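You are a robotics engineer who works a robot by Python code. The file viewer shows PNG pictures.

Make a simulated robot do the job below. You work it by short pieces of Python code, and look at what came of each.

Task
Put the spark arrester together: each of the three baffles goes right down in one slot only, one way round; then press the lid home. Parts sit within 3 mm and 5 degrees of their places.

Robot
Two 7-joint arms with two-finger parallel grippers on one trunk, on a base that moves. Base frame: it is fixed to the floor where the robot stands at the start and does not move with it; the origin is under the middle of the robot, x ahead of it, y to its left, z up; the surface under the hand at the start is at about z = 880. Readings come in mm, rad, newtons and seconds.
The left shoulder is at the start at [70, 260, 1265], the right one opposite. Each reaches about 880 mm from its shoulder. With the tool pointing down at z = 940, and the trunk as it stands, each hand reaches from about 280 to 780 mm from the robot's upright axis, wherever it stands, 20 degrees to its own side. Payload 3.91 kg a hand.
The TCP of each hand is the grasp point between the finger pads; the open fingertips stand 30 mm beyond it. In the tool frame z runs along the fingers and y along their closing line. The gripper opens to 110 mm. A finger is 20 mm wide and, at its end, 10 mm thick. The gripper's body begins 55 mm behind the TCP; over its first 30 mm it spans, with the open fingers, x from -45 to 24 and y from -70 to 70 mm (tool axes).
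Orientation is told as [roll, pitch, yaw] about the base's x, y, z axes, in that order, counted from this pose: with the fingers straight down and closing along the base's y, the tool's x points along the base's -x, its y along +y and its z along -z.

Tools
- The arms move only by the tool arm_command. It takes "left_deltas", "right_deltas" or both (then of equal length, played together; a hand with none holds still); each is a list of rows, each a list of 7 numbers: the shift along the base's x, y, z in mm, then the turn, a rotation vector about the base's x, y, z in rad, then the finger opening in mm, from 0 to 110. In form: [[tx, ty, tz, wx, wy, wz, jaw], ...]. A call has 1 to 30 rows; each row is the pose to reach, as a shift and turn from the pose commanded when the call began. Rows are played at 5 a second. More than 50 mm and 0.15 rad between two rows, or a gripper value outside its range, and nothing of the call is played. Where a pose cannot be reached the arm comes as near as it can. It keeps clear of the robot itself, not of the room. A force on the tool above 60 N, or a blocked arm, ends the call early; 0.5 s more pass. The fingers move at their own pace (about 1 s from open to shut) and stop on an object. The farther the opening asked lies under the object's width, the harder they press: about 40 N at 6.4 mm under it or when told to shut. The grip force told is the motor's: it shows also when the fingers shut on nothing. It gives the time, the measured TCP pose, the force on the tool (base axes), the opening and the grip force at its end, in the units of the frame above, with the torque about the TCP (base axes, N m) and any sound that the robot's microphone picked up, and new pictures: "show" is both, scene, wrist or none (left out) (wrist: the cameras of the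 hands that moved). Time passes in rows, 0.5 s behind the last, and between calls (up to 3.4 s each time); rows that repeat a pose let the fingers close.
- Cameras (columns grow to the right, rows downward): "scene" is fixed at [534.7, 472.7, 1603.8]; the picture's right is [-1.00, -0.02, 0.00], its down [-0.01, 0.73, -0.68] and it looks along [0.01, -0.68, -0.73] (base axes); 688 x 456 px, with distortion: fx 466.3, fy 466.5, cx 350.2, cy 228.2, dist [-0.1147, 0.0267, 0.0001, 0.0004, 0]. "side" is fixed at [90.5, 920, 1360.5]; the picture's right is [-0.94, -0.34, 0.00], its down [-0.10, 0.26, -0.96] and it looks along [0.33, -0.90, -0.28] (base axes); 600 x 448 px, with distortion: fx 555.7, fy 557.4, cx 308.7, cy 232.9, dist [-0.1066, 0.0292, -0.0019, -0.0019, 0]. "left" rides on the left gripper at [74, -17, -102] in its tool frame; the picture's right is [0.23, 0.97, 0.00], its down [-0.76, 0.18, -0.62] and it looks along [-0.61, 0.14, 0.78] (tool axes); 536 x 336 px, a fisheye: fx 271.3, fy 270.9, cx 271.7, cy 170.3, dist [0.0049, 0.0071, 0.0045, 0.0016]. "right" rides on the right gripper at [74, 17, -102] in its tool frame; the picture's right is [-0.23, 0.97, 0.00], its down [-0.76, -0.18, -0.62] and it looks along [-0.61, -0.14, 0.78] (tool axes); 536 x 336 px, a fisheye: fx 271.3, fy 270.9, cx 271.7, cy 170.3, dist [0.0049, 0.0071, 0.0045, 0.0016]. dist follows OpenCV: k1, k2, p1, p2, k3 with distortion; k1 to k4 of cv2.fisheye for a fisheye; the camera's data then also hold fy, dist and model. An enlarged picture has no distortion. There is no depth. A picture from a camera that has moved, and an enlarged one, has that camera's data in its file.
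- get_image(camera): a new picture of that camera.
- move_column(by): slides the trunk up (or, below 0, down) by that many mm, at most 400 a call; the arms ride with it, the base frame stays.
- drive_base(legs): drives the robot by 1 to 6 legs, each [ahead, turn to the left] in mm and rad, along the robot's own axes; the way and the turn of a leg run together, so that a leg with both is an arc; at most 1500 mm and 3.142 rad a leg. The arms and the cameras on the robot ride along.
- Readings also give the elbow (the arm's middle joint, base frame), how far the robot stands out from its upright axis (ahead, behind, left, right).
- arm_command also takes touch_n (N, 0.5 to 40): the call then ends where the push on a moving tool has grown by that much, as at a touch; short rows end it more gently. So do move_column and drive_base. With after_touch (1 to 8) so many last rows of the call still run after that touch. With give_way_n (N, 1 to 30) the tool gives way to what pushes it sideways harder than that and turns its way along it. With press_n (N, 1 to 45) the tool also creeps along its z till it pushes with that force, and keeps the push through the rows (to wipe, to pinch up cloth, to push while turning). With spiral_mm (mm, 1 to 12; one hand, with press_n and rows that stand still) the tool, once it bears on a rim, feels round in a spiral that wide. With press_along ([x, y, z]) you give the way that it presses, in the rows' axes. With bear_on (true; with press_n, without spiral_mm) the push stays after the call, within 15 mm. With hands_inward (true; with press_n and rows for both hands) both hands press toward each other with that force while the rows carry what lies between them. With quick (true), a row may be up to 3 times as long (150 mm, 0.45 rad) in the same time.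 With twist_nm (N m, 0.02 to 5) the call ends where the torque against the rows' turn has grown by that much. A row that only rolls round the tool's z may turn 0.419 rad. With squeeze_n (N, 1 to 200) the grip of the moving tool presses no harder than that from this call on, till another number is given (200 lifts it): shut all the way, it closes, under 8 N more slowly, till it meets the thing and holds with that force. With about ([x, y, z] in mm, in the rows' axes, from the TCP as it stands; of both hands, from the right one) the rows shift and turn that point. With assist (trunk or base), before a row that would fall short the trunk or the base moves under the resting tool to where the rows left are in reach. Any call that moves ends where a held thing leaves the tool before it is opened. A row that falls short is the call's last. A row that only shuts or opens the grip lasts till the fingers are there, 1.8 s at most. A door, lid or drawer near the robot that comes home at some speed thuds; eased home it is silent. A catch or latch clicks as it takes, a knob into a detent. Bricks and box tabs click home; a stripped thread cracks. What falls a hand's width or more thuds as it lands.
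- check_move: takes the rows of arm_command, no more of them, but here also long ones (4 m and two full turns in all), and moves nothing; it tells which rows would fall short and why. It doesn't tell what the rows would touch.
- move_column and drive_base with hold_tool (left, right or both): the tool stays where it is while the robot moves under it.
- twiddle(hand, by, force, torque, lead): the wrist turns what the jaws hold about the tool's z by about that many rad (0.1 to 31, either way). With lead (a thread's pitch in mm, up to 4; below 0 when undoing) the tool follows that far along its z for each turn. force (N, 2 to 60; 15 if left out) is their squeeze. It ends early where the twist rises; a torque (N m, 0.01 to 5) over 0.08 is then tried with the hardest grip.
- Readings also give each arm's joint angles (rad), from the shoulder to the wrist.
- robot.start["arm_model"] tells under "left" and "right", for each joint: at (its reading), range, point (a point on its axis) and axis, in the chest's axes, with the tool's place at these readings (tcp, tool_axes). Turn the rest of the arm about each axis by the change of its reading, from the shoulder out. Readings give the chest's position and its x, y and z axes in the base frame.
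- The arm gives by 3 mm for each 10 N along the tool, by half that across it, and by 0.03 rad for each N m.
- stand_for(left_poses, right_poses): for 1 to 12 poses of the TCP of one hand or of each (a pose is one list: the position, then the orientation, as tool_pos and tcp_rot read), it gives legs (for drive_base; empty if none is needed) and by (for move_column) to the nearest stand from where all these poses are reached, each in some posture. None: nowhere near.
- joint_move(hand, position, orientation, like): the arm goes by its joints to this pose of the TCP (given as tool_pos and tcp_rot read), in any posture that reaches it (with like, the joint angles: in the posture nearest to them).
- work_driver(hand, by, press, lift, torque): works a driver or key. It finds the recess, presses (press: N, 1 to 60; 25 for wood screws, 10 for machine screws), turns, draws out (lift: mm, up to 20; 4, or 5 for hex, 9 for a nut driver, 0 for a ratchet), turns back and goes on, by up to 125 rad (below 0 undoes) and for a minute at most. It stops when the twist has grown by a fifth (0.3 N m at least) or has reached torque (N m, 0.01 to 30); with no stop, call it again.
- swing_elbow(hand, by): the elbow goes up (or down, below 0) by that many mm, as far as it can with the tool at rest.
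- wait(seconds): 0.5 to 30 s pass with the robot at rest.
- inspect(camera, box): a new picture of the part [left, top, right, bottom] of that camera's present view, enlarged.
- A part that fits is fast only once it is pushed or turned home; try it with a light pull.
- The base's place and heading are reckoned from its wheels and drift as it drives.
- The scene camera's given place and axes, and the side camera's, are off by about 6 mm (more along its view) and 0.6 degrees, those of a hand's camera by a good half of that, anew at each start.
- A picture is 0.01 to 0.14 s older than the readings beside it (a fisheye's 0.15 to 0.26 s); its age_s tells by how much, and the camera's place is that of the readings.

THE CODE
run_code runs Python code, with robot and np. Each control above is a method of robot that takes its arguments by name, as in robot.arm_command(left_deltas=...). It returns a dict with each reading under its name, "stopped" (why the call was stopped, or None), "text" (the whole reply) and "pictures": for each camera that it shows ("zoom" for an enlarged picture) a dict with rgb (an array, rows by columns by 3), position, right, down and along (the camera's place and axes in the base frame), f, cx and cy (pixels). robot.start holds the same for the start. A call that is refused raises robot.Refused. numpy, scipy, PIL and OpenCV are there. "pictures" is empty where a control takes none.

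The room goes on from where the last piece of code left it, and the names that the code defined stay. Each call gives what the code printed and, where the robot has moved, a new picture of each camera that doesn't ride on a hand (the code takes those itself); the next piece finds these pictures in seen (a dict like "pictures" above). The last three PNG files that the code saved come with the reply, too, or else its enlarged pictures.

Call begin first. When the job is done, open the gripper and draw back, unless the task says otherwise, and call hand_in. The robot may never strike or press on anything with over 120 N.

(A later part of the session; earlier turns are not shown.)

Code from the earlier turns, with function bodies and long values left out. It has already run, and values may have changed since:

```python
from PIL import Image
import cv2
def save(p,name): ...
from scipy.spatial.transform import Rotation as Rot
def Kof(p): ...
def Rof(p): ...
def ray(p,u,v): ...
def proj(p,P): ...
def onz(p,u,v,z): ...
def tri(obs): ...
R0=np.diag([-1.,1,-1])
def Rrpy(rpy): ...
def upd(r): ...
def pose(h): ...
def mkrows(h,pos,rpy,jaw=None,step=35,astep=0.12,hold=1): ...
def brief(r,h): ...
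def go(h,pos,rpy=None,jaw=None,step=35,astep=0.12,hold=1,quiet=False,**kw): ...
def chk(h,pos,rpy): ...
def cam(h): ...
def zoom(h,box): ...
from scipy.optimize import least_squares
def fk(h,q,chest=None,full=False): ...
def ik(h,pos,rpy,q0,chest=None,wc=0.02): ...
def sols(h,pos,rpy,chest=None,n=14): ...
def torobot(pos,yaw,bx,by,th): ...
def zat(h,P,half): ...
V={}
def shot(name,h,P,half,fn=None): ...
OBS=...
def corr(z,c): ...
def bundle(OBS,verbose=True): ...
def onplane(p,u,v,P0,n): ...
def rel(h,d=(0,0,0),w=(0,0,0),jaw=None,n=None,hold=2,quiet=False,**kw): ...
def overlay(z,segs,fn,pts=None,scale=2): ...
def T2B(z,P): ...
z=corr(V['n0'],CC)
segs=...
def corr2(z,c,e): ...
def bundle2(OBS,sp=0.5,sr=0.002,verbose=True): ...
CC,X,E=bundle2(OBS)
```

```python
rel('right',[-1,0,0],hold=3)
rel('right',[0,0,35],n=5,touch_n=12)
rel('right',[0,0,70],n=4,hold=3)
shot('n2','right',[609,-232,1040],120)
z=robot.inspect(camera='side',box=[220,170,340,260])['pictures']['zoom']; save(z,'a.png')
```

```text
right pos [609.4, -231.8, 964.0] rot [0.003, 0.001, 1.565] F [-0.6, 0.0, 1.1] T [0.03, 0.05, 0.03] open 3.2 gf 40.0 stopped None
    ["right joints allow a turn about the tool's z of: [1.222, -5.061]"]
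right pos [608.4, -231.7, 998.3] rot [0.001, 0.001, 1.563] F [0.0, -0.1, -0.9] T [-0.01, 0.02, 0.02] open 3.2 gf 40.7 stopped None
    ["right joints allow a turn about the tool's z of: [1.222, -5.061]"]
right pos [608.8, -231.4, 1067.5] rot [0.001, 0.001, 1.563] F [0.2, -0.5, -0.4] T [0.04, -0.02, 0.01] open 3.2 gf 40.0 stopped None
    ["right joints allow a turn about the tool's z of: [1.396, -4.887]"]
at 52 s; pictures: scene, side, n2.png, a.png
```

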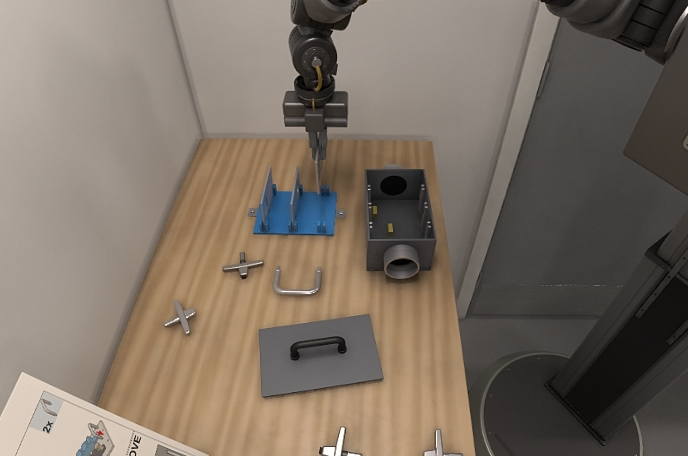

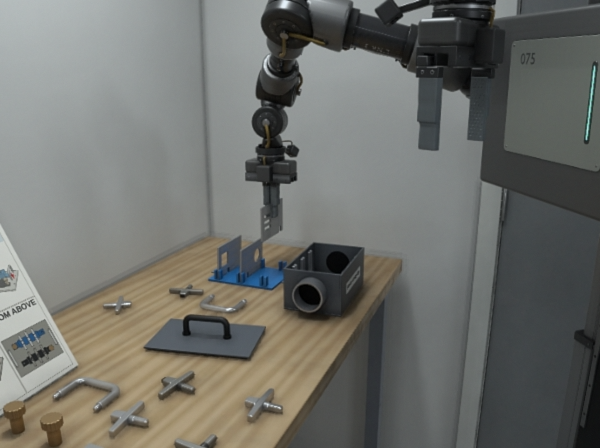

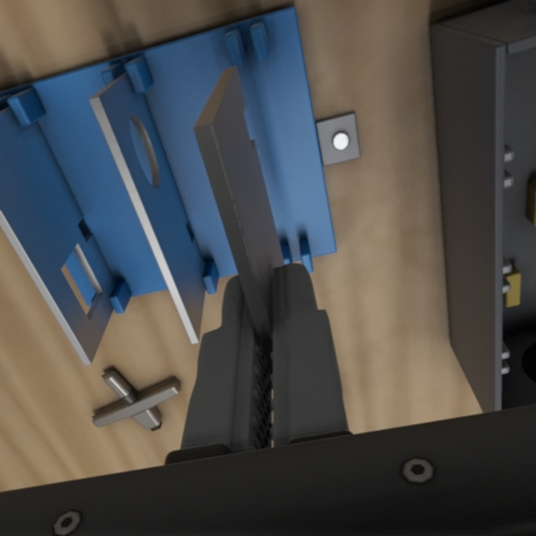

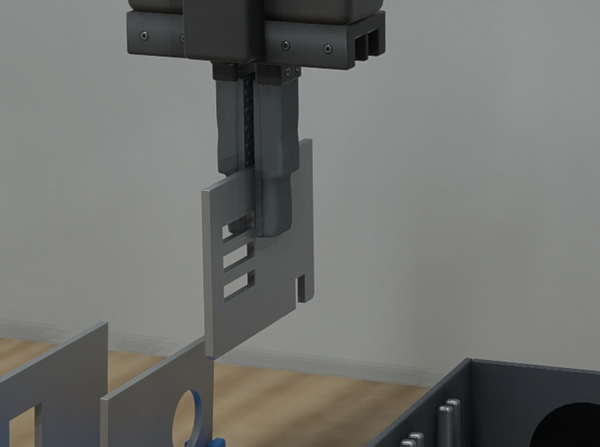

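```python
rel('right',[0,0,10],hold=0,quiet=True)
YB=0.034
go('right',[455.8,-227.1,1075],[0,0,np.pi+YB],hold=3)
go('right',[455.8,-227.1,1060],[0,0,np.pi+YB],step=8,hold=3)
shot('n3','right',[470,-227,970],80)
z=robot.inspect(camera='scene',box=[345,115,455,225])['pictures']['zoom']; save(z,'a.png'); za=z
z=robot.inspect(camera='side',box=[275,190,385,280])['pictures']['zoom']; save(z,'b.png'); zb=z
```

```text
right pos [456.1, -228.7, 1074.0] rot [0.001, -0.001, -3.103] F [-0.6, -0.1, -0.9] T [0.0, -0.01, -0.01] open 3.2 gf 40.4 stopped None
    ["right joints allow a turn about the tool's z of: [3.142, -2.793]"]
right pos [456.3, -227.8, 1060.7] rot [0.001, -0.001, -3.112] F [0.4, -0.3, -1.2] T [0.0, -0.01, 0.0] open 3.2 gf 39.6 stopped None
    ["right joints allow a turn about the tool's z of: [3.142, -2.793]"]
at 58 s; pictures: scene, side, n3.png, a.png, b.png
```

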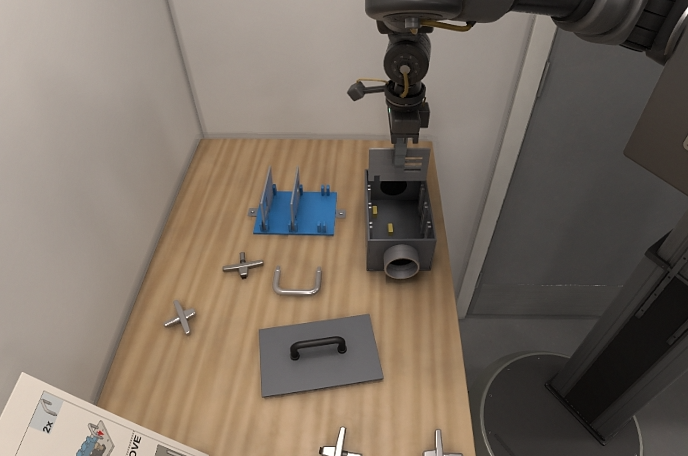

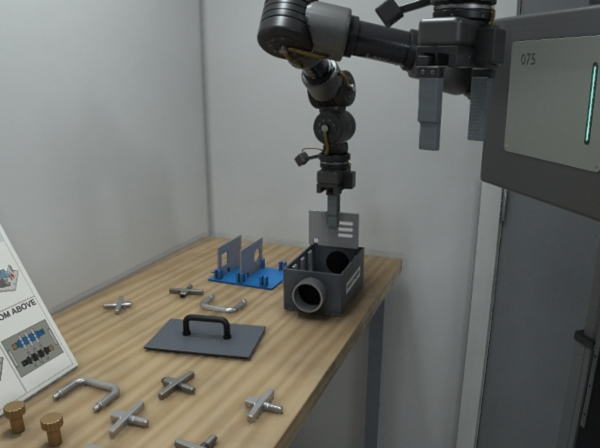

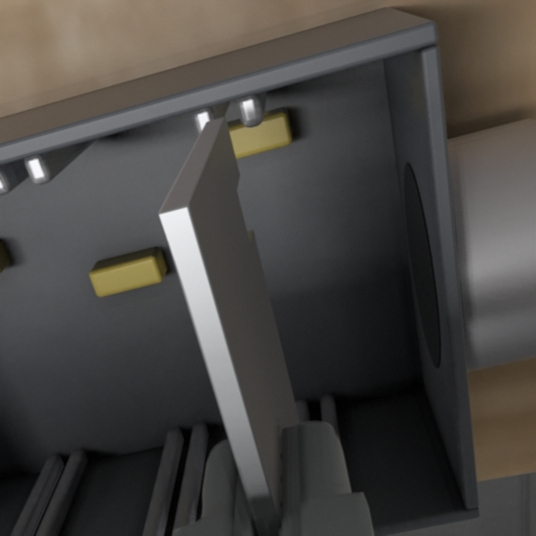

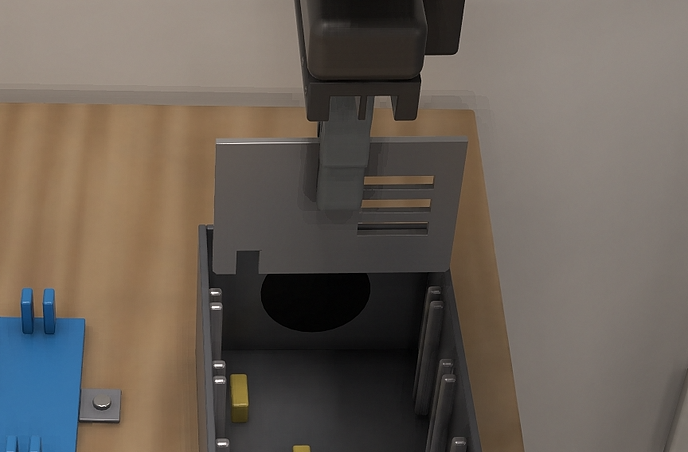

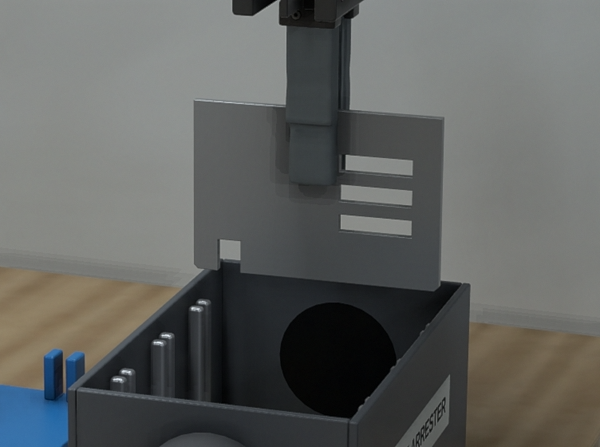

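```python
def refit(z,obs,X,sp=10,sr=0.015):
    ks=list(obs)
    def mk(c):
        o=dict(z); dR=Rot.from_rotvec(c[3:]).as_matrix(); o['position']=np.array(z['position'])+c[:3]
        for k in ('right','down','along'): o[k]=dR@np.array(z[k])
        return o
    s=least_squares(lambda c:np.r_[(proj(mk(c),[X[k] for k in ks])-np.array([obs[k] for k in ks])).ravel(),c[:3]/sp,c[3:]/sr],np.zeros(6),x_scale='jac')
    print('refit',s.x[:3],s.x[3:]*1000,'rms',np.sqrt(np.mean(s.fun[:-6]**2)))
    return mk(s.x)
eu=np.array([np.cos(YB),np.sin(YB),0]); ev=np.array([-np.sin(YB),np.cos(YB),0])
SL={i:np.mean([X[f'{i}{a}{s}'] for a in 'ab' for s in '+-'],axis=0) for i in (1,2,3)}; print(SL)
def loc(P,i): d=np.array(P)-SL[i]; return np.array([d@eu,d@ev,P[2]])
SC=refit(za,{'1a+':(215,292),'1b+':(216,306),'2a+':(219,364),'2b+':(219,380),'3a+':(222,443),'1a-':(434,290),'1b-':(435,304),'2a-':(447,363),'2b-':(449,378),'3a-':(459,441),'S-':(101,403),'A':(199,224)},X)
for uv in [(216,144),(467,142),(213,269),(450,267),(235,273),(258,273),(237,250),(260,250)]: print(uv,loc(onplane(SC,*uv,SL[1]+2*ev,ev),1))
h=refit(corr(V['n3'],CC),{'1a+':(248,107),'2a+':(37,167),'A':(437,22),'B':(479,514),'K2':(129,277)},X,sp=1,sr=0.003)
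print('top end',loc(onz(h,174,211,1060.2),1),'top mid',loc(onz(h,257,497,1060.2),1),'bottom end',loc(onz(h,217,119,984),1), 'rim inner',loc(onz(h,215,102,971.5),1))
```

```text
{1: array([ 455.79, -227.12,  963.23]), 2: array([ 454.1 , -176.01,  963.33]), 3: array([ 452.49, -124.97,  963.48])}
refit [-15.2   -5.6   -9.29] [  7.65 -11.06  13.99] rms 1.2466084351222695
(216, 144) [  55.88    2.   1060.41]
(467, 142) [ -58.06    2.   1059.94]
(213, 269) [ 55.93   2.   985.08]
(450, 267) [-58.58   2.   984.71]
(235, 273) [ 45.23   2.   982.35]
(258, 273) [ 34.08   2.   982.19]
(237, 250) [ 44.65   2.   996.99]
(260, 250) [ 33.64   2.   996.83]
refit [-0.32  0.24 -1.86] [ 3.62 -4.88  0.62] rms 1.1388856121948956
top end [  55.85    0.13 1060.2 ] top mid [  13.73    0.58 1060.2 ] bottom end [ 55.95   0.19 984.  ] rim inner [ 57.72   1.03 971.5 ]
at 58 s; pictures: none, as the robot has not moved
```

```python
rel('right',[1.1,0,-5],n=2,hold=3)
r=rel('right',[0,0,-11],n=6,hold=3,touch_n=4)
shot('n4','right',[490,-227,970],60)
z=robot.inspect(camera='scene',box=[345,135,455,225])['pictures']['zoom']; save(z,'a.png'); za=z
```

```text
right pos [457.4, -226.5, 1056.6] rot [0.001, -0.003, -3.112] F [-0.5, 0.2, 0.3] T [0.0, 0.0, 0.01] open 3.2 gf 40.4 stopped None
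    ["right joints allow a turn about the tool's z of: [3.142, -2.793]"]
right pos [456.4, -226.4, 1046.1] rot [0.001, -0.003, -3.112] F [0.8, 1.1, -1.6] T [0.0, 0.03, -0.03] open 3.2 gf 40.1 stopped None
    ["right joints allow a turn about the tool's z of: [3.142, -2.793]"]
at 61 s; pictures: scene, side, n4.png, a.png
```

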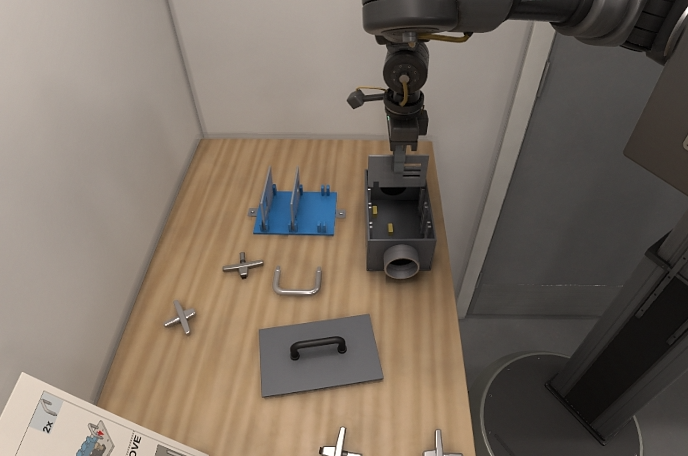

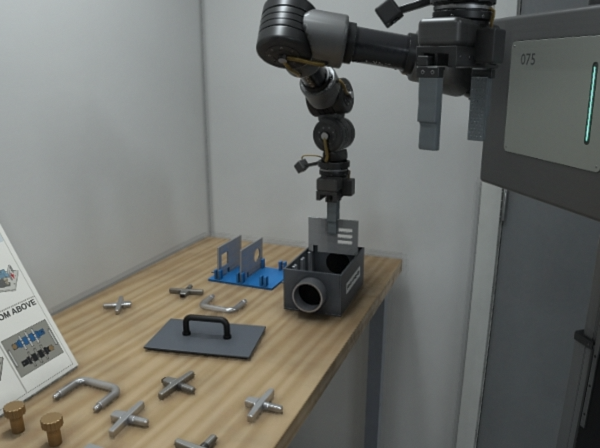

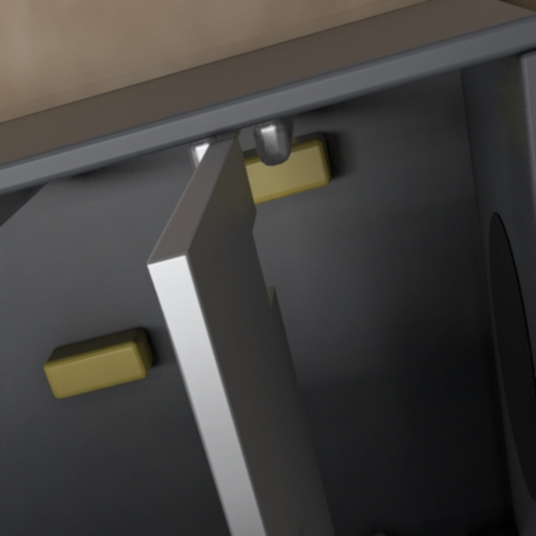

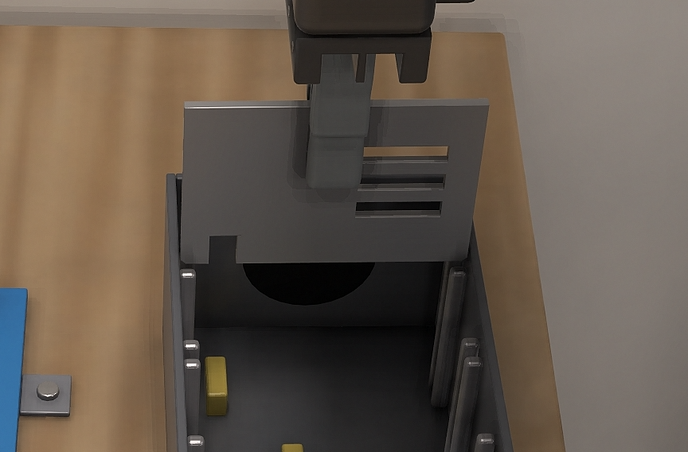

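```python
rel('right',[0.3,-1.0,-2],n=1,hold=2,touch_n=4)
r=rel('right',[0,0,-16],n=8,hold=3,touch_n=4)
shot('n5','right',[490,-227,965],60)
z=robot.inspect(camera='scene',box=[345,135,455,225])['pictures']['zoom']; save(z,'a.png'); za=z
```

```text
right pos [455.7, -227.8, 1042.4] rot [0.001, -0.003, -3.112] F [0.8, -0.7, -1.6] T [-0.02, 0.02, -0.03] open 3.2 gf 39.7 stopped None
    ["right joints allow a turn about the tool's z of: [3.142, -2.793]"]
right pos [456.5, -226.3, 1026.7] rot [0.001, -0.003, -3.112] F [0.1, -0.2, -1.1] T [-0.02, -0.01, 0.02] open 3.2 gf 40.5 stopped None
    ["right joints allow a turn about the tool's z of: [3.142, -2.793]"]
at 64 s; pictures: scene, side, n5.png, a.png
```

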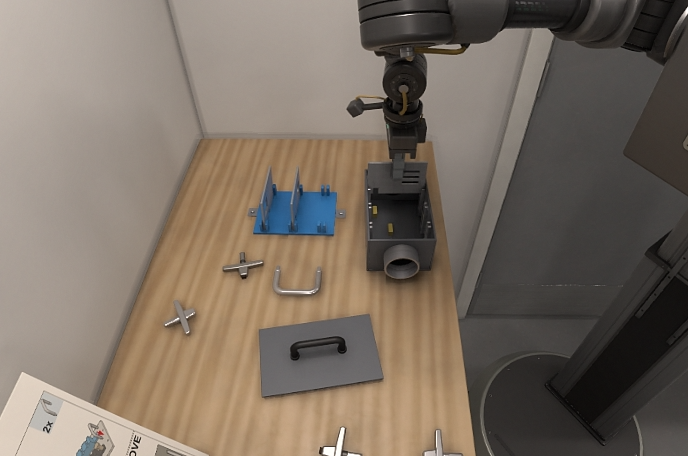

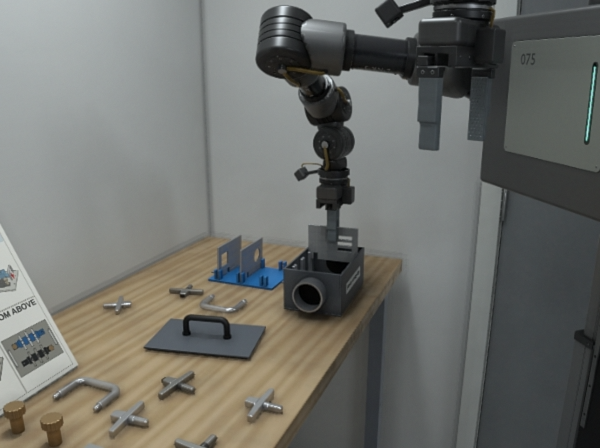

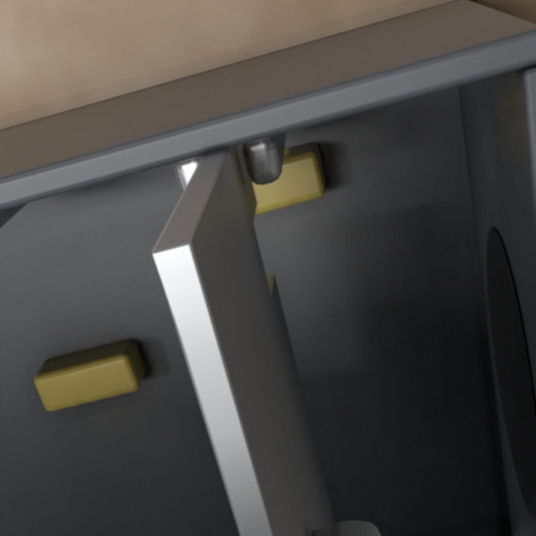

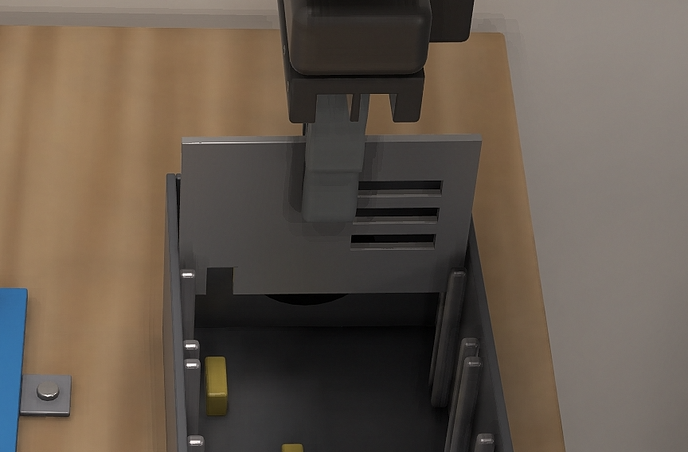

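```python
r=rel('right',[0,0,-40],n=10,hold=2,touch_n=5)
if not r['stopped']: r=rel('right',[0,0,-30],n=18,hold=2,touch_n=5)
shot('n6','right',[490,-227,960],70)
z=robot.inspect(camera='scene',box=[345,145,455,235])['pictures']['zoom']; save(z,'a.png'); za=z
```

```text
right pos [455.5, -227.0, 987.4] rot [0.001, -0.001, -3.112] F [0.8, 0.4, -1.1] T [0.01, 0.02, -0.01] open 3.2 gf 40.1 stopped None
    ["right joints allow a turn about the tool's z of: [3.142, -2.967]"]
right pos [456.6, -227.9, 963.2] rot [0.001, -0.001, -3.112] F [0.1, 0.8, 0.9] T [0.0, -0.03, 0.01] open 3.2 gf 40.0 stopped stopped in row 16 (right hand): the force on the tool changed by as much as was asked; the commanded pose now lies on the row's line, as far along as the tool got
    ["right joints allow a turn about the tool's z of: [3.142, -2.967]", "stopped in row 16 (right hand): the force on the tool changed by as much as was asked; the commanded pose now lies on the row's line, as far along as the tool got"]
at 70 s; pictures: scene, side, n6.png, a.png
```

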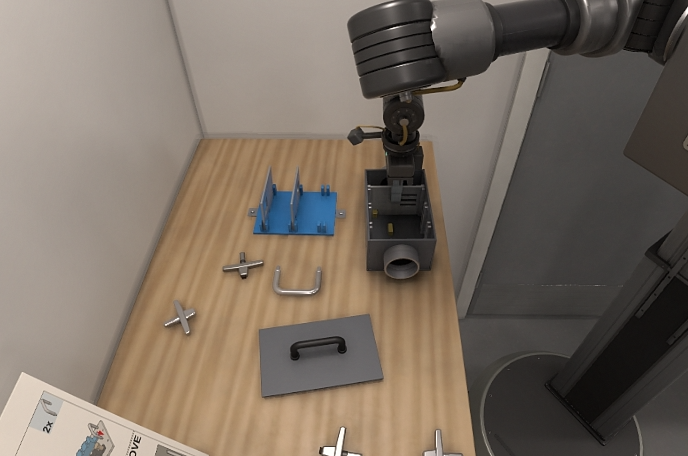

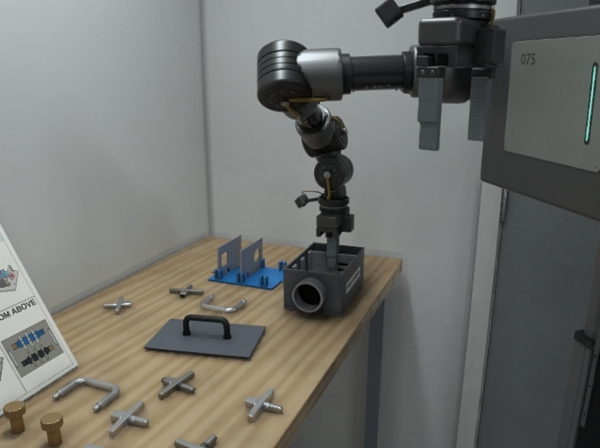

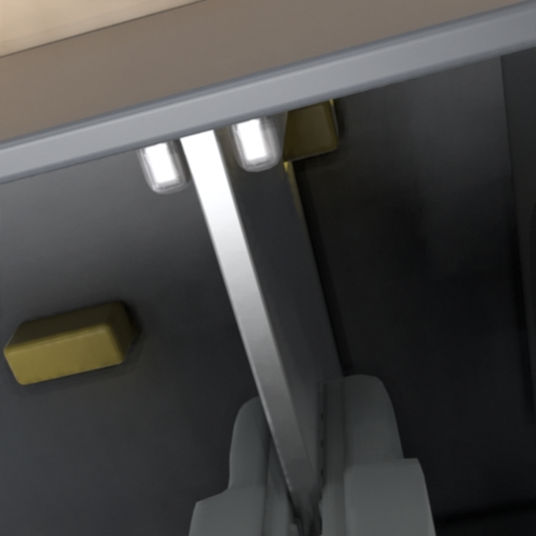

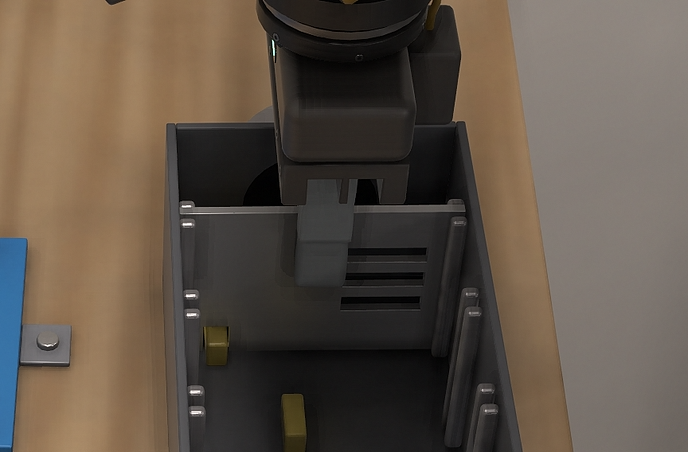

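```python
rel('right',jaw=20,hold=3)
rel('right',[0,0,45],n=5,hold=0,touch_n=6)
rel('right',[0,0,45],hold=1,jaw=30)
chk('right',[723,-232.7,1050],[0,0,-np.pi/2-0.004])
go('right',[723,-232.7,1050],[0,0,-np.pi/2-0.004],hold=3)
go('right',[723,-232.7,1005],[0,0,-np.pi/2-0.004],step=15,hold=3)
shot('f0','right',[723,-232,960],110)
z=robot.inspect(camera='scene',box=[225,120,345,240])['pictures']['zoom']; save(z,'a.png')
```

```text
right pos [456.8, -227.9, 963.0] rot [0.001, -0.001, -3.112] F [-0.9, -0.2, 0.4] T [0.0, -0.02, 0.01] open 20.2 gf 0.0 stopped None
    ["right joints allow a turn about the tool's z of: [3.142, -2.967]"]
right pos [456.0, -227.8, 1010.6] rot [0.001, 0.0, -3.112] F [0.3, -0.1, 0.0] T [-0.02, -0.02, 0.04] open 20.2 gf 0.1 stopped None
    ["right joints allow a turn about the tool's z of: [3.142, -2.793]"]
right pos [456.7, -226.9, 1054.5] rot [0.001, -0.001, -3.112] F [-0.2, 0.3, -0.6] T [0.01, 0.0, 0.01] open 30.4 gf 0.0 stopped None
    ["right joints allow a turn about the tool's z of: [3.142, -2.793]"]
every row is in reach
right pos [723.0, -233.1, 1049.2] rot [0.002, -0.003, -1.576] F [-0.2, 0.5, 0.9] T [-0.04, -0.01, -0.03] open 30.4 gf 0.1 stopped None
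    ["right joints allow a turn about the tool's z of: [4.363, -2.269]"]
right pos [721.6, -232.3, 1005.1] rot [0.0, 0.006, -1.576] F [0.1, 0.1, 0.7] T [-0.01, -0.01, 0.03] open 30.4 gf 0.1 stopped None
    ["right joints allow a turn about the tool's z of: [4.189, -2.443]"]
at 80 s; pictures: scene, side, f0.png, a.png
```

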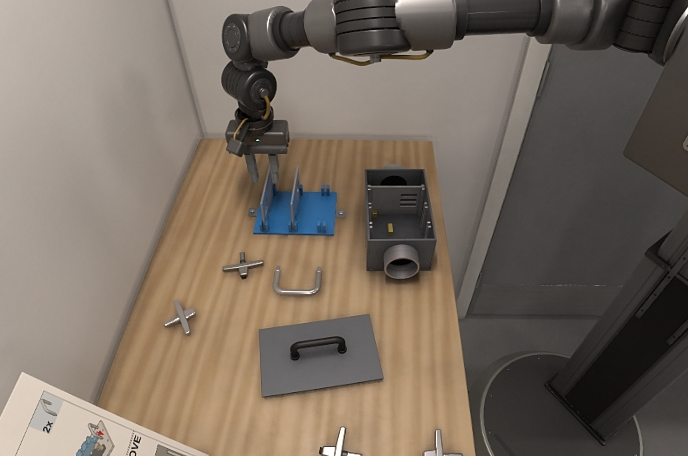

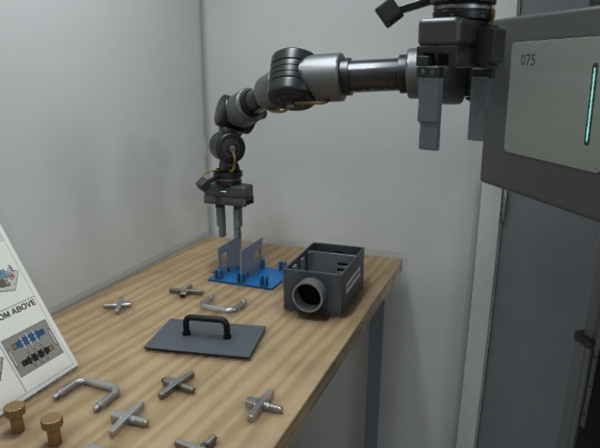

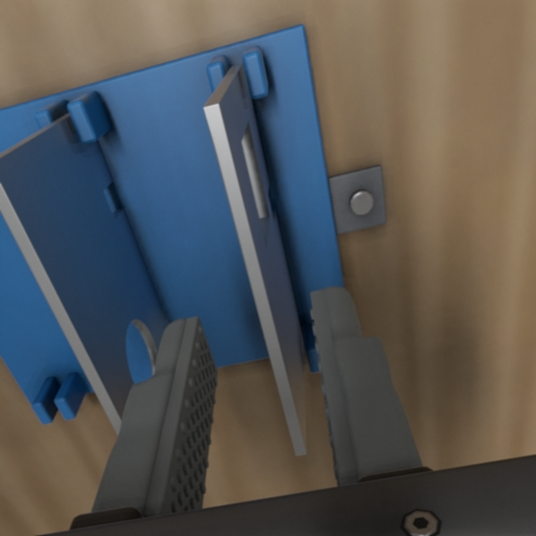

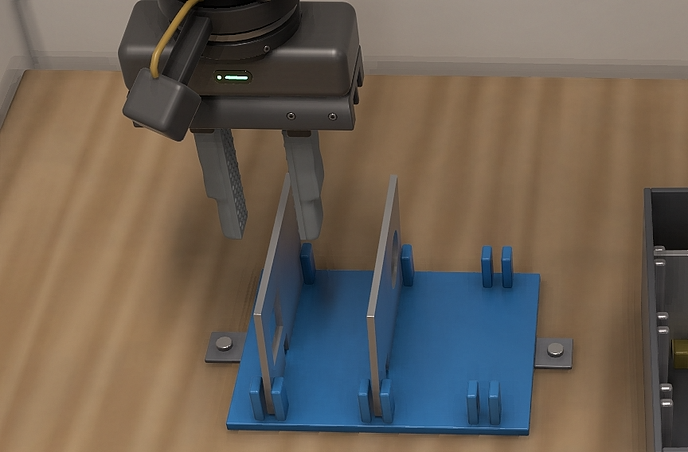

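```python
h=corr(V['f0'],CC); a=onz(h,211.5,106,963.5); b=onz(h,301,455,963.5); print(a,b,(a+b)/2, 'posts',onz(h,219,73,906),onz(h,258,74,906))
rel('right',[1.2,0,-42],n=5,touch_n=8)
rel('right',jaw=12,hold=1)
r=rel('right',jaw=0,hold=4)
G=(np.array(r['right_tool_pos']),np.array(r['right_tcp_rot']))
shot('f1','right',[723,-232,940],120)
```

```text
[ 723.57 -176.26  963.5 ] [ 722.99 -291.19  963.5 ] [ 723.28 -233.73  963.5 ] posts [ 721.73 -175.35  906.  ] [ 733.78 -178.48  906.  ]
right pos [723.6, -232.5, 963.8] rot [0.0, 0.006, -1.576] F [-0.5, -0.2, -0.4] T [0.0, 0.0, 0.0] open 30.4 gf 0.1 stopped None
    ["right joints allow a turn about the tool's z of: [4.014, -2.793]"]
right pos [723.8, -232.5, 963.6] rot [-0.002, 0.006, -1.576] F [0.5, -0.1, 0.3] T [0.02, 0.01, -0.06] open 12.1 gf 0.1 stopped None
    ["right joints allow a turn about the tool's z of: [4.014, -2.793]"]
right pos [724.8, -231.8, 961.9] rot [0.007, 0.007, -1.577] F [4.0, 0.4, -0.7] T [0.05, -0.26, 0.01] open 3.4 gf 39.9 stopped None
    ["right joints allow a turn about the tool's z of: [4.014, -2.793]"]
at 84 s; pictures: scene, side, f1.png
```

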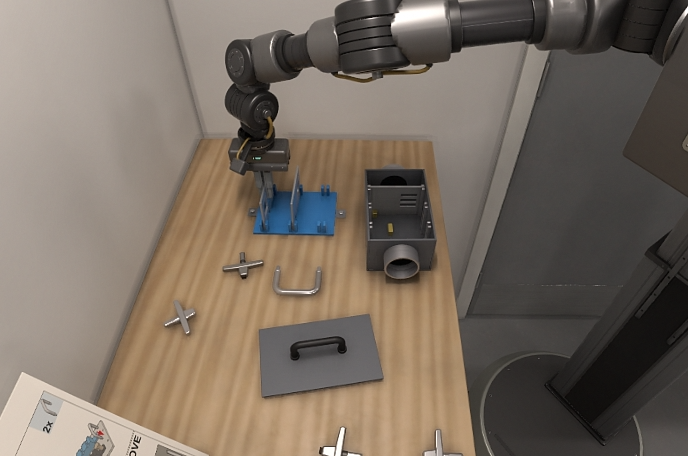

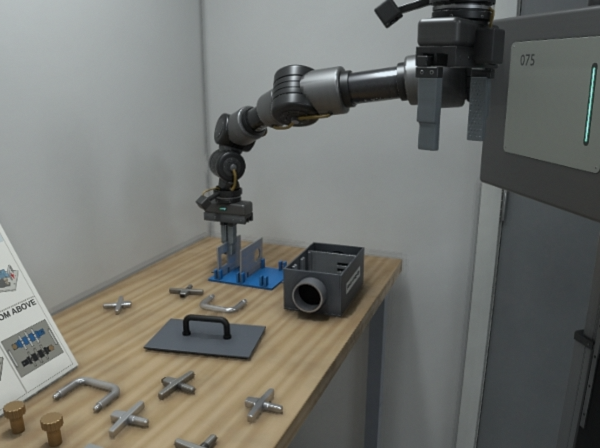

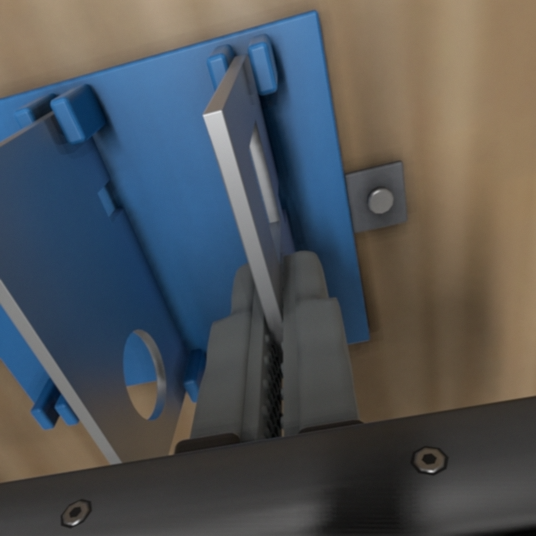

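```python
rel('right',[2.5,0,0],hold=3)
r=rel('right',[0,0,35],n=5,touch_n=12)
assert not r['stopped']
rel('right',[0,0,75],n=4,hold=1)
chk('right',[*SL[2][:2],1072],[0,0.005,np.pi+YB])
go('right',[*SL[2][:2],1072],[0,0.005,np.pi+YB],hold=3)
go('right',[*SL[2][:2],1058],[0,0.005,np.pi+YB],step=8,hold=3)
shot('f3','right',[470,-176,970],80)
z=robot.inspect(camera='scene',box=[345,135,455,245])['pictures']['zoom']; save(z,'a.png'); za=z
```

```text
right pos [725.9, -233.6, 962.9] rot [-0.001, 0.006, -1.574] F [0.0, -0.2, -0.2] T [0.06, 0.01, -0.02] open 3.4 gf 40.3 stopped None
    ["right joints allow a turn about the tool's z of: [4.014, -2.793]"]
right pos [726.0, -232.4, 998.6] rot [-0.001, 0.006, -1.574] F [0.0, 0.1, -0.8] T [0.02, -0.02, -0.02] open 3.4 gf 39.8 stopped None
    ["right joints allow a turn about the tool's z of: [4.189, -2.618]"]
right pos [726.5, -232.8, 1072.9] rot [-0.001, 0.004, -1.577] F [0.0, -0.2, -0.9] T [0.01, 0.02, 0.01] open 3.4 gf 39.9 stopped None
    ["right joints allow a turn about the tool's z of: [4.363, -2.269]"]
every row is in reach
right pos [454.9, -176.8, 1073.0] rot [0.0, 0.005, -3.103] F [0.6, 0.0, -0.6] T [-0.01, 0.01, -0.04] open 3.4 gf 40.1 stopped None
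    ["right joints allow a turn about the tool's z of: [2.967, -2.793]"]
right pos [453.7, -173.9, 1059.1] rot [0.001, 0.006, -3.111] F [1.0, -0.1, -0.9] T [-0.01, 0.01, -0.03] open 3.4 gf 39.7 stopped None
    ["right joints allow a turn about the tool's z of: [2.967, -2.793]"]
at 93 s; pictures: scene, side, f3.png, a.png
```

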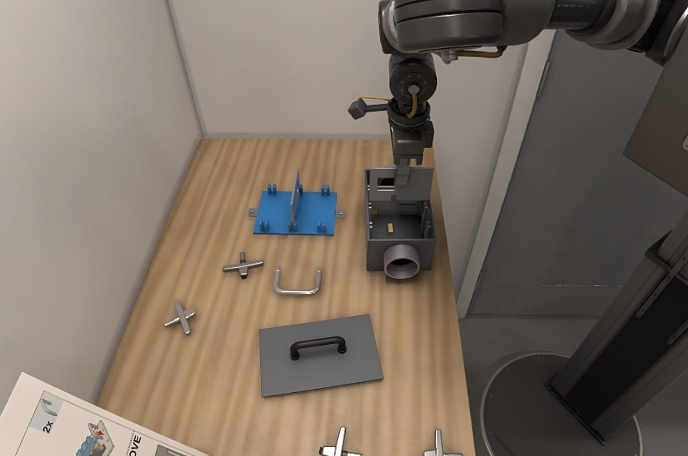

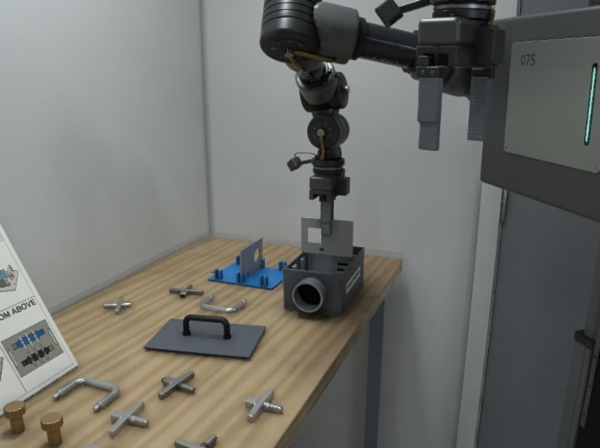

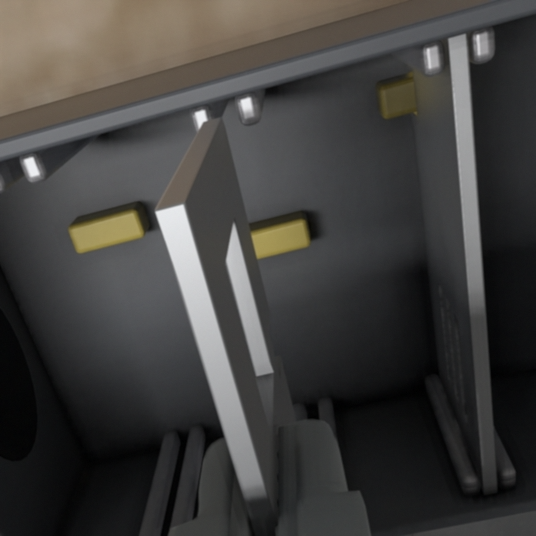

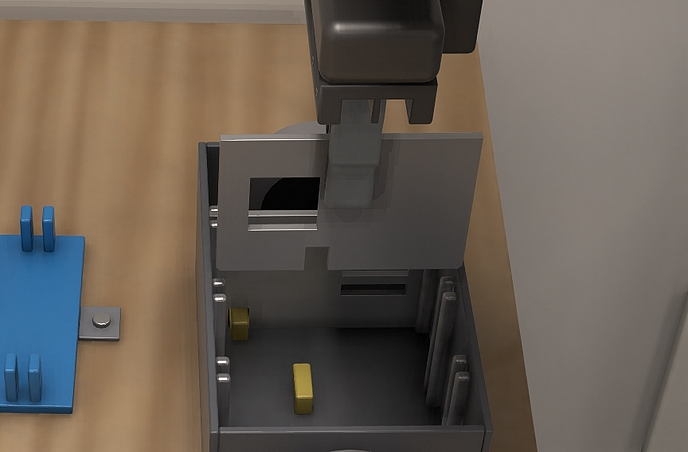

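```python
def scz(z):
    o=dict(z)
    for k in ('position','right','down','along'): o[k]=SC[k]
    return o
s=scz(za)
print('check',proj(s,[X['2b+'],X['3a+'],X['3b+'],X['2b-'],X['3b-']]))
for uv in [(220,139),(483,137),(217,265),(463,263),(304,270),(328,270)]: print(uv,loc(onplane(s,*uv,SL[2]+2*ev,ev),2))
h=refit(corr(V['f3'],CC),{'2a+':(247,106),'3a+':(31,166),'1b+':(432,57),'1a+':(482,43),'K3':(108,232),'1b-':(470,485),'1a-':(508,478)},X,sp=1,sr=0.003)
print('top end',loc(onz(h,170,208,1059),2),'top mid',loc(onz(h,255,497,1059),2),'bottom end',loc(onz(h,214,120,983),2), 'rim inner',loc(onz(h,215,101,971.5),2))
```

```text
check [[219.42 297.76]
 [222.25 361.24]
 [222.98 377.38]
 [449.52 295.46]
 [461.71 375.09]]
(220, 139) [  55.6     2.   1057.67]
(483, 137) [ -58.89    2.   1057.16]
(217, 265) [ 55.47   2.   981.78]
(463, 263) [-58.84   2.   981.38]
(304, 270) [ 14.84   2.   977.96]
(328, 270) [  3.64   2.   977.79]
refit [-1.25  0.36 -0.02] [ 1.13 -0.04  1.5 ] rms 0.7099504884584974
top end [  55.65    0.31 1059.  ] top mid [  13.5     0.45 1059.  ] bottom end [ 55.46   0.45 983.  ] rim inner [ 57.53   0.48 971.5 ]
at 93 s; pictures: none, as the robot has not moved
```

```python
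rel('right',[1.6,-0.7,-3],n=2,hold=3)
r=rel('right',[0,0,-11],n=6,hold=3,touch_n=4)
shot('f4','right',[490,-176,970],60)
if not r['stopped']: r=rel('right',[0,0,-16],n=8,hold=3,touch_n=4)
shot('f5','right',[490,-176,965],60)
z=robot.inspect(camera='scene',box=[345,145,455,235])['pictures']['zoom']; save(z,'a.png'); za=z
```

```text
right pos [455.4, -174.3, 1054.4] rot [0.001, 0.006, -3.111] F [-0.5, 0.0, -0.9] T [0.02, 0.02, -0.03] open 3.4 gf 39.8 stopped None
    ["right joints allow a turn about the tool's z of: [2.967, -2.967]"]
right pos [455.5, -175.3, 1043.7] rot [0.001, 0.006, -3.111] F [-0.7, 0.7, -0.5] T [0.01, -0.04, -0.02] open 3.4 gf 40.0 stopped None
    ["right joints allow a turn about the tool's z of: [2.967, -2.967]"]
right pos [453.5, -175.7, 1027.7] rot [0.001, 0.006, -3.111] F [-0.7, 0.3, -1.5] T [-0.01, 0.01, 0.02] open 3.4 gf 40.6 stopped None
    ["right joints allow a turn about the tool's z of: [2.967, -2.967]"]
at 99 s; pictures: scene, side, f4.png, f5.png, a.png
```

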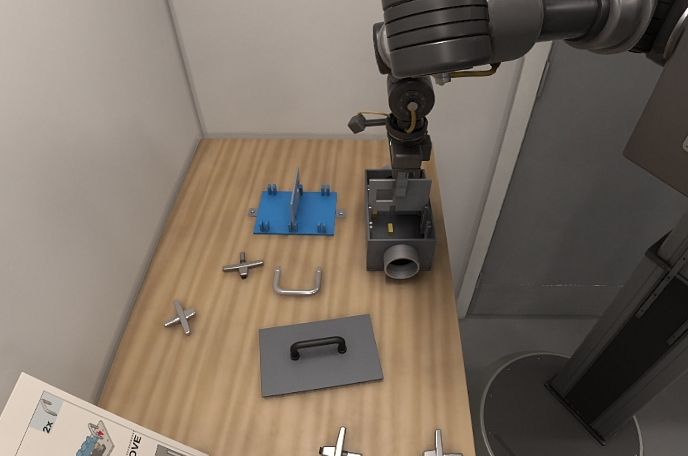

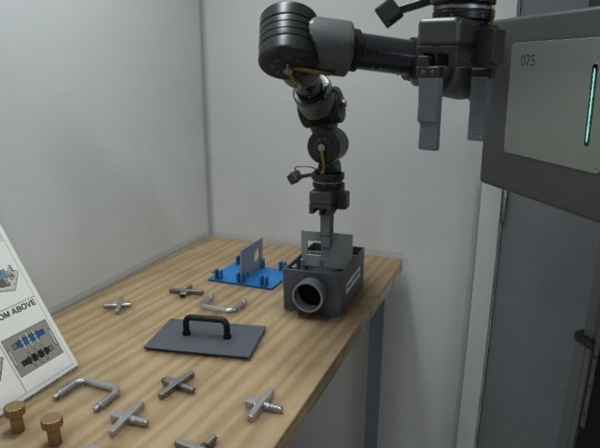

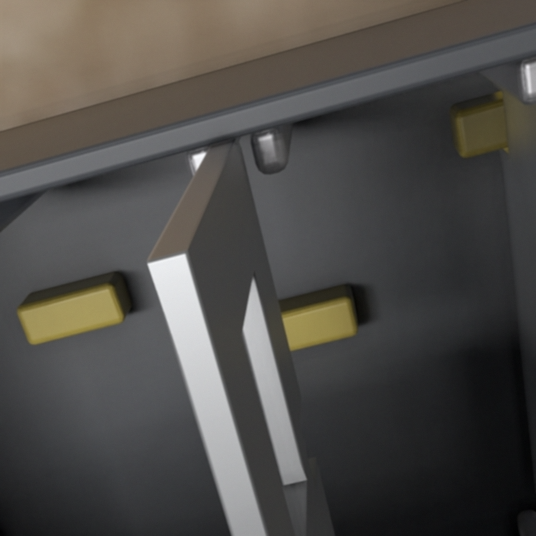

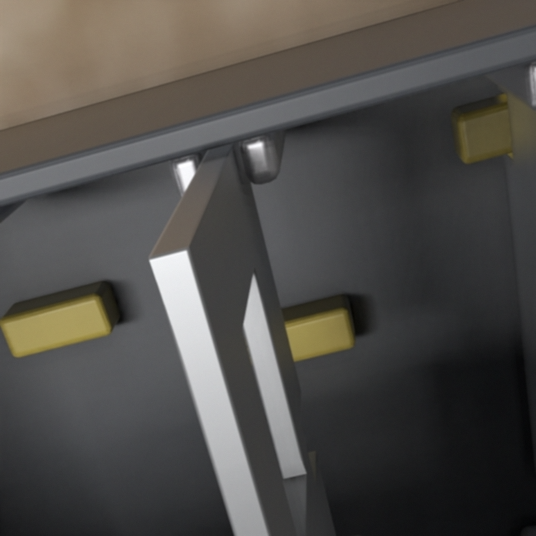

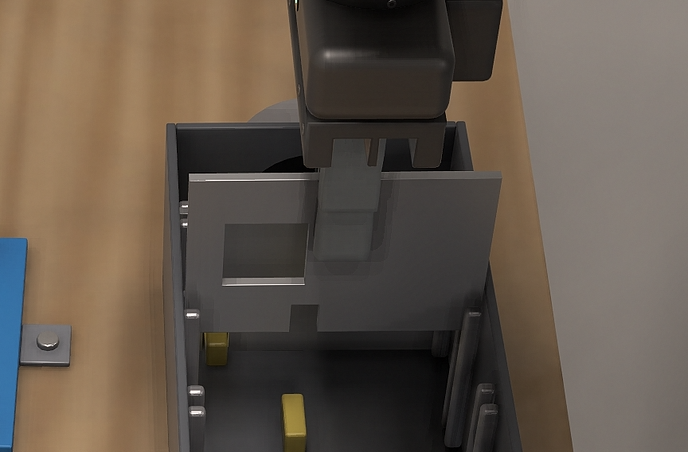

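```python
r=rel('right',[0,0,-40],n=10,hold=2,touch_n=5)
if not r['stopped']: r=rel('right',[0,0,-30],n=18,hold=2,touch_n=5)
shot('f6','right',[490,-176,960],70)
z=robot.inspect(camera='scene',box=[345,155,455,245])['pictures']['zoom']; save(z,'a.png'); za=z
```

```text
right pos [455.3, -175.2, 988.0] rot [0.001, 0.006, -3.111] F [-1.5, -0.8, -0.1] T [-0.01, -0.03, 0.0] open 3.4 gf 39.9 stopped None
    ["right joints allow a turn about the tool's z of: [2.967, -2.967]"]
right pos [454.9, -176.2, 962.7] rot [0.0, 0.007, -3.11] F [0.4, -0.1, 0.5] T [-0.04, -0.01, 0.03] open 3.4 gf 40.1 stopped stopped in row 16 (right hand): the force on the tool changed by as much as was asked; the commanded pose now lies on the row's line, as far along as the tool got
    ["right joints allow a turn about the tool's z of: [2.967, -3.142]", "stopped in row 16 (right hand): the force on the tool changed by as much as was asked; the commanded pose now lies on the row's line, as far along as the tool got"]
at 105 s; pictures: scene, side, f6.png, a.png
```

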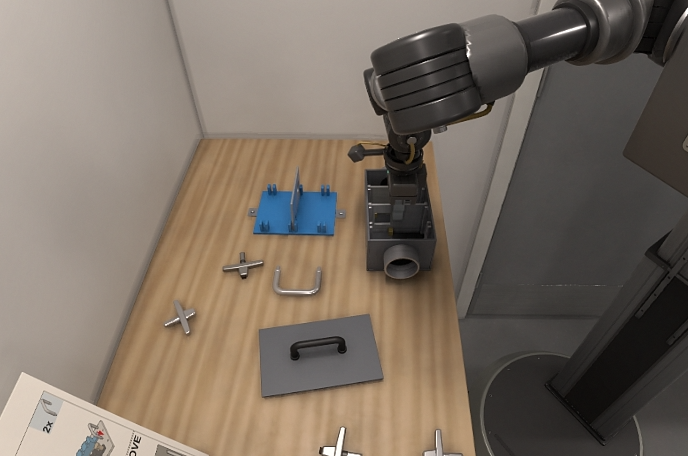

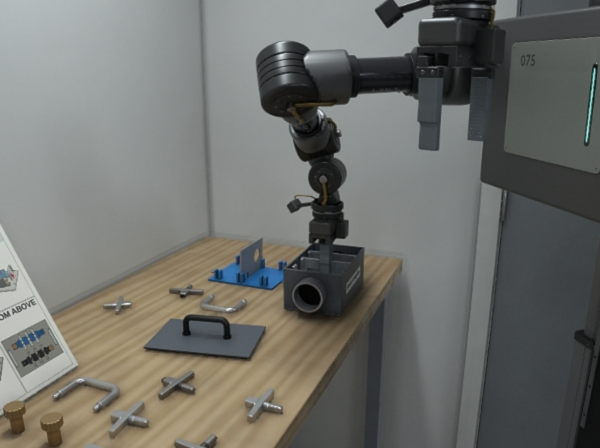

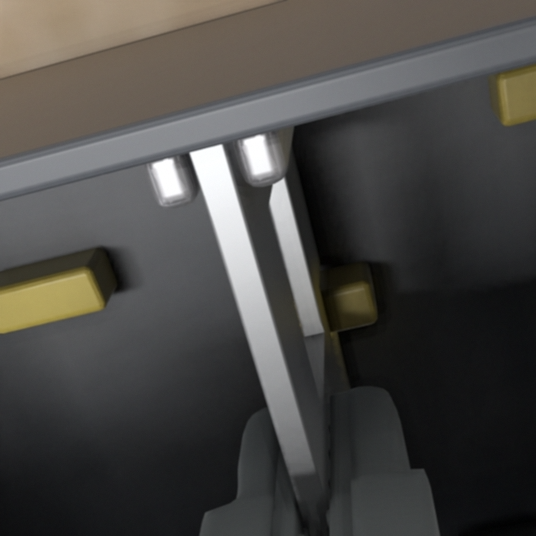

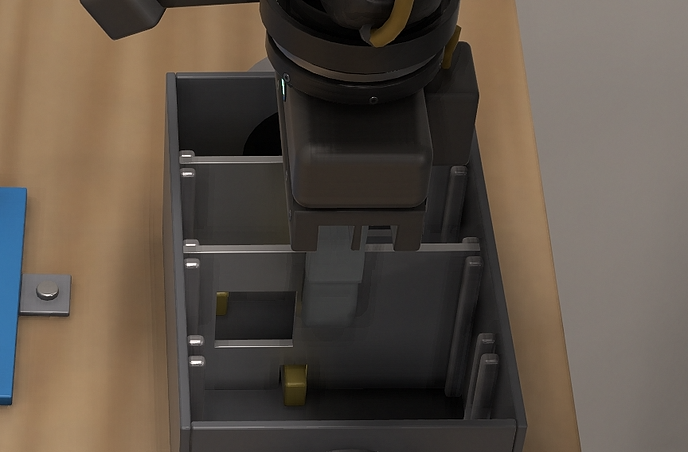

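```python
rel('right',jaw=20,hold=3)
rel('right',[0,0,45],n=5,hold=0,touch_n=6)
rel('right',[0,0,45],hold=1,jaw=30)
chk('right',[666,-232.5,1050],[0,0,-np.pi/2-0.004])
go('right',[666,-232.5,1050],[0,0,-np.pi/2-0.004],hold=3)
go('right',[666,-232.5,1005],[0,0,-np.pi/2-0.004],step=15,hold=3)
shot('m0','right',[666,-232,960],110)
```

```text
right pos [455.1, -176.2, 962.5] rot [0.0, 0.007, -3.11] F [0.8, -0.6, 0.0] T [0.0, -0.03, 0.03] open 20.5 gf 0.1 stopped None
    ["right joints allow a turn about the tool's z of: [2.967, -3.142]"]
right pos [453.2, -175.1, 1007.5] rot [0.0, 0.007, -3.113] F [0.4, 0.5, 0.9] T [-0.03, -0.02, -0.03] open 20.5 gf 0.1 stopped None
    ["right joints allow a turn about the tool's z of: [2.967, -2.967]"]
right pos [455.1, -175.9, 1052.2] rot [0.0, 0.006, -3.111] F [-0.3, -0.1, -0.3] T [-0.03, 0.01, -0.01] open 30.5 gf 0.1 stopped None
    ["right joints allow a turn about the tool's z of: [2.967, -2.967]"]
every row is in reach
right pos [665.2, -231.7, 1052.2] rot [0.0, -0.002, -1.575] F [0.1, 0.4, 0.0] T [0.03, 0.01, 0.0] open 30.5 gf 0.1 stopped None
    ["right joints allow a turn about the tool's z of: [4.363, -2.094]"]
right pos [666.3, -233.7, 1006.3] rot [-0.002, -0.002, -1.575] F [0.1, 0.0, 0.0] T [0.01, -0.03, 0.0] open 30.5 gf 0.1 stopped None
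    ["right joints allow a turn about the tool's z of: [4.363, -2.094]"]
at 114 s; pictures: scene, side, m0.png
```

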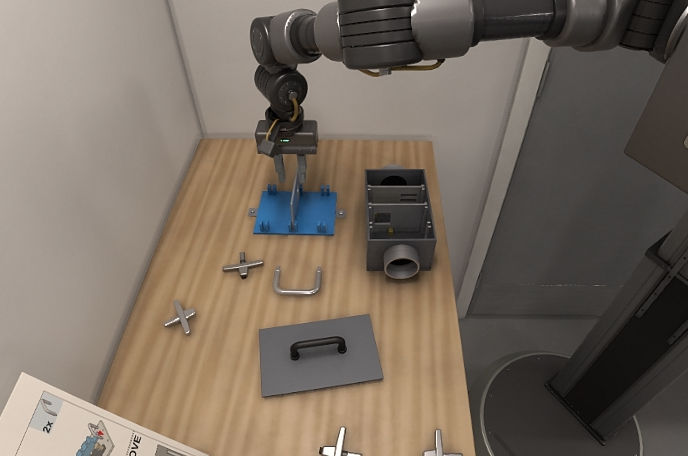

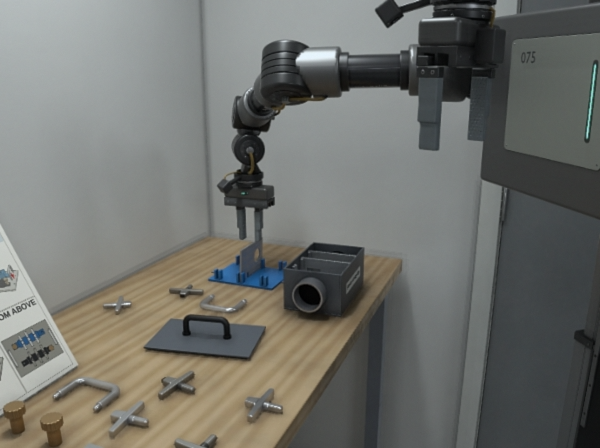

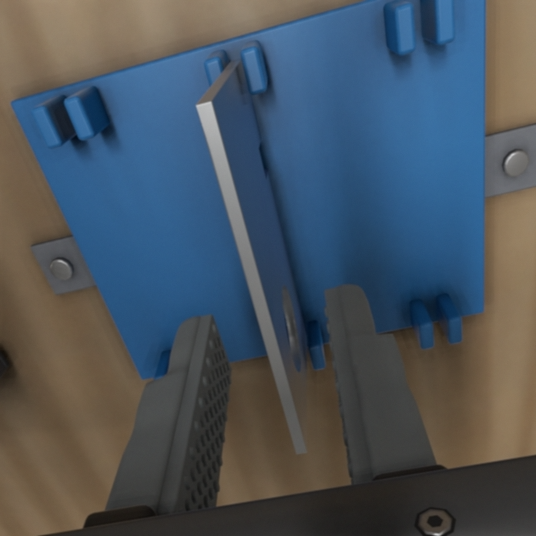

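```python
h=corr(V['m0'],CC); a=onz(h,204.5,104,963.5); b=onz(h,301,453,963.5); print(a,b,(a+b)/2)
rel('right',[0.3,0.3,-43],n=5,touch_n=8)
rel('right',jaw=12,hold=1)
r=rel('right',jaw=0,hold=4)
shot('m1','right',[666,-232,940],120)
```

```text
[ 664.89 -176.    963.5 ] [ 663.99 -290.02  963.5 ] [ 664.44 -233.01  963.5 ]
right pos [666.7, -233.9, 961.5] rot [-0.002, -0.002, -1.575] F [0.8, -0.3, -0.5] T [-0.01, 0.01, 0.02] open 30.5 gf 0.0 stopped None
    ["right joints allow a turn about the tool's z of: [4.363, -2.269]"]
right pos [666.2, -232.7, 962.0] rot [-0.002, -0.002, -1.575] F [0.2, 0.1, -0.1] T [0.0, 0.03, -0.01] open 12.4 gf 0.0 stopped None
    ["right joints allow a turn about the tool's z of: [4.363, -2.269]"]
right pos [666.5, -232.6, 961.8] rot [0.0, -0.002, -1.575] F [0.2, 0.1, -0.3] T [-0.01, -0.05, 0.0] open 3.3 gf 40.7 stopped None
    ["right joints allow a turn about the tool's z of: [4.363, -2.269]"]
at 119 s; pictures: scene, side, m1.png
```

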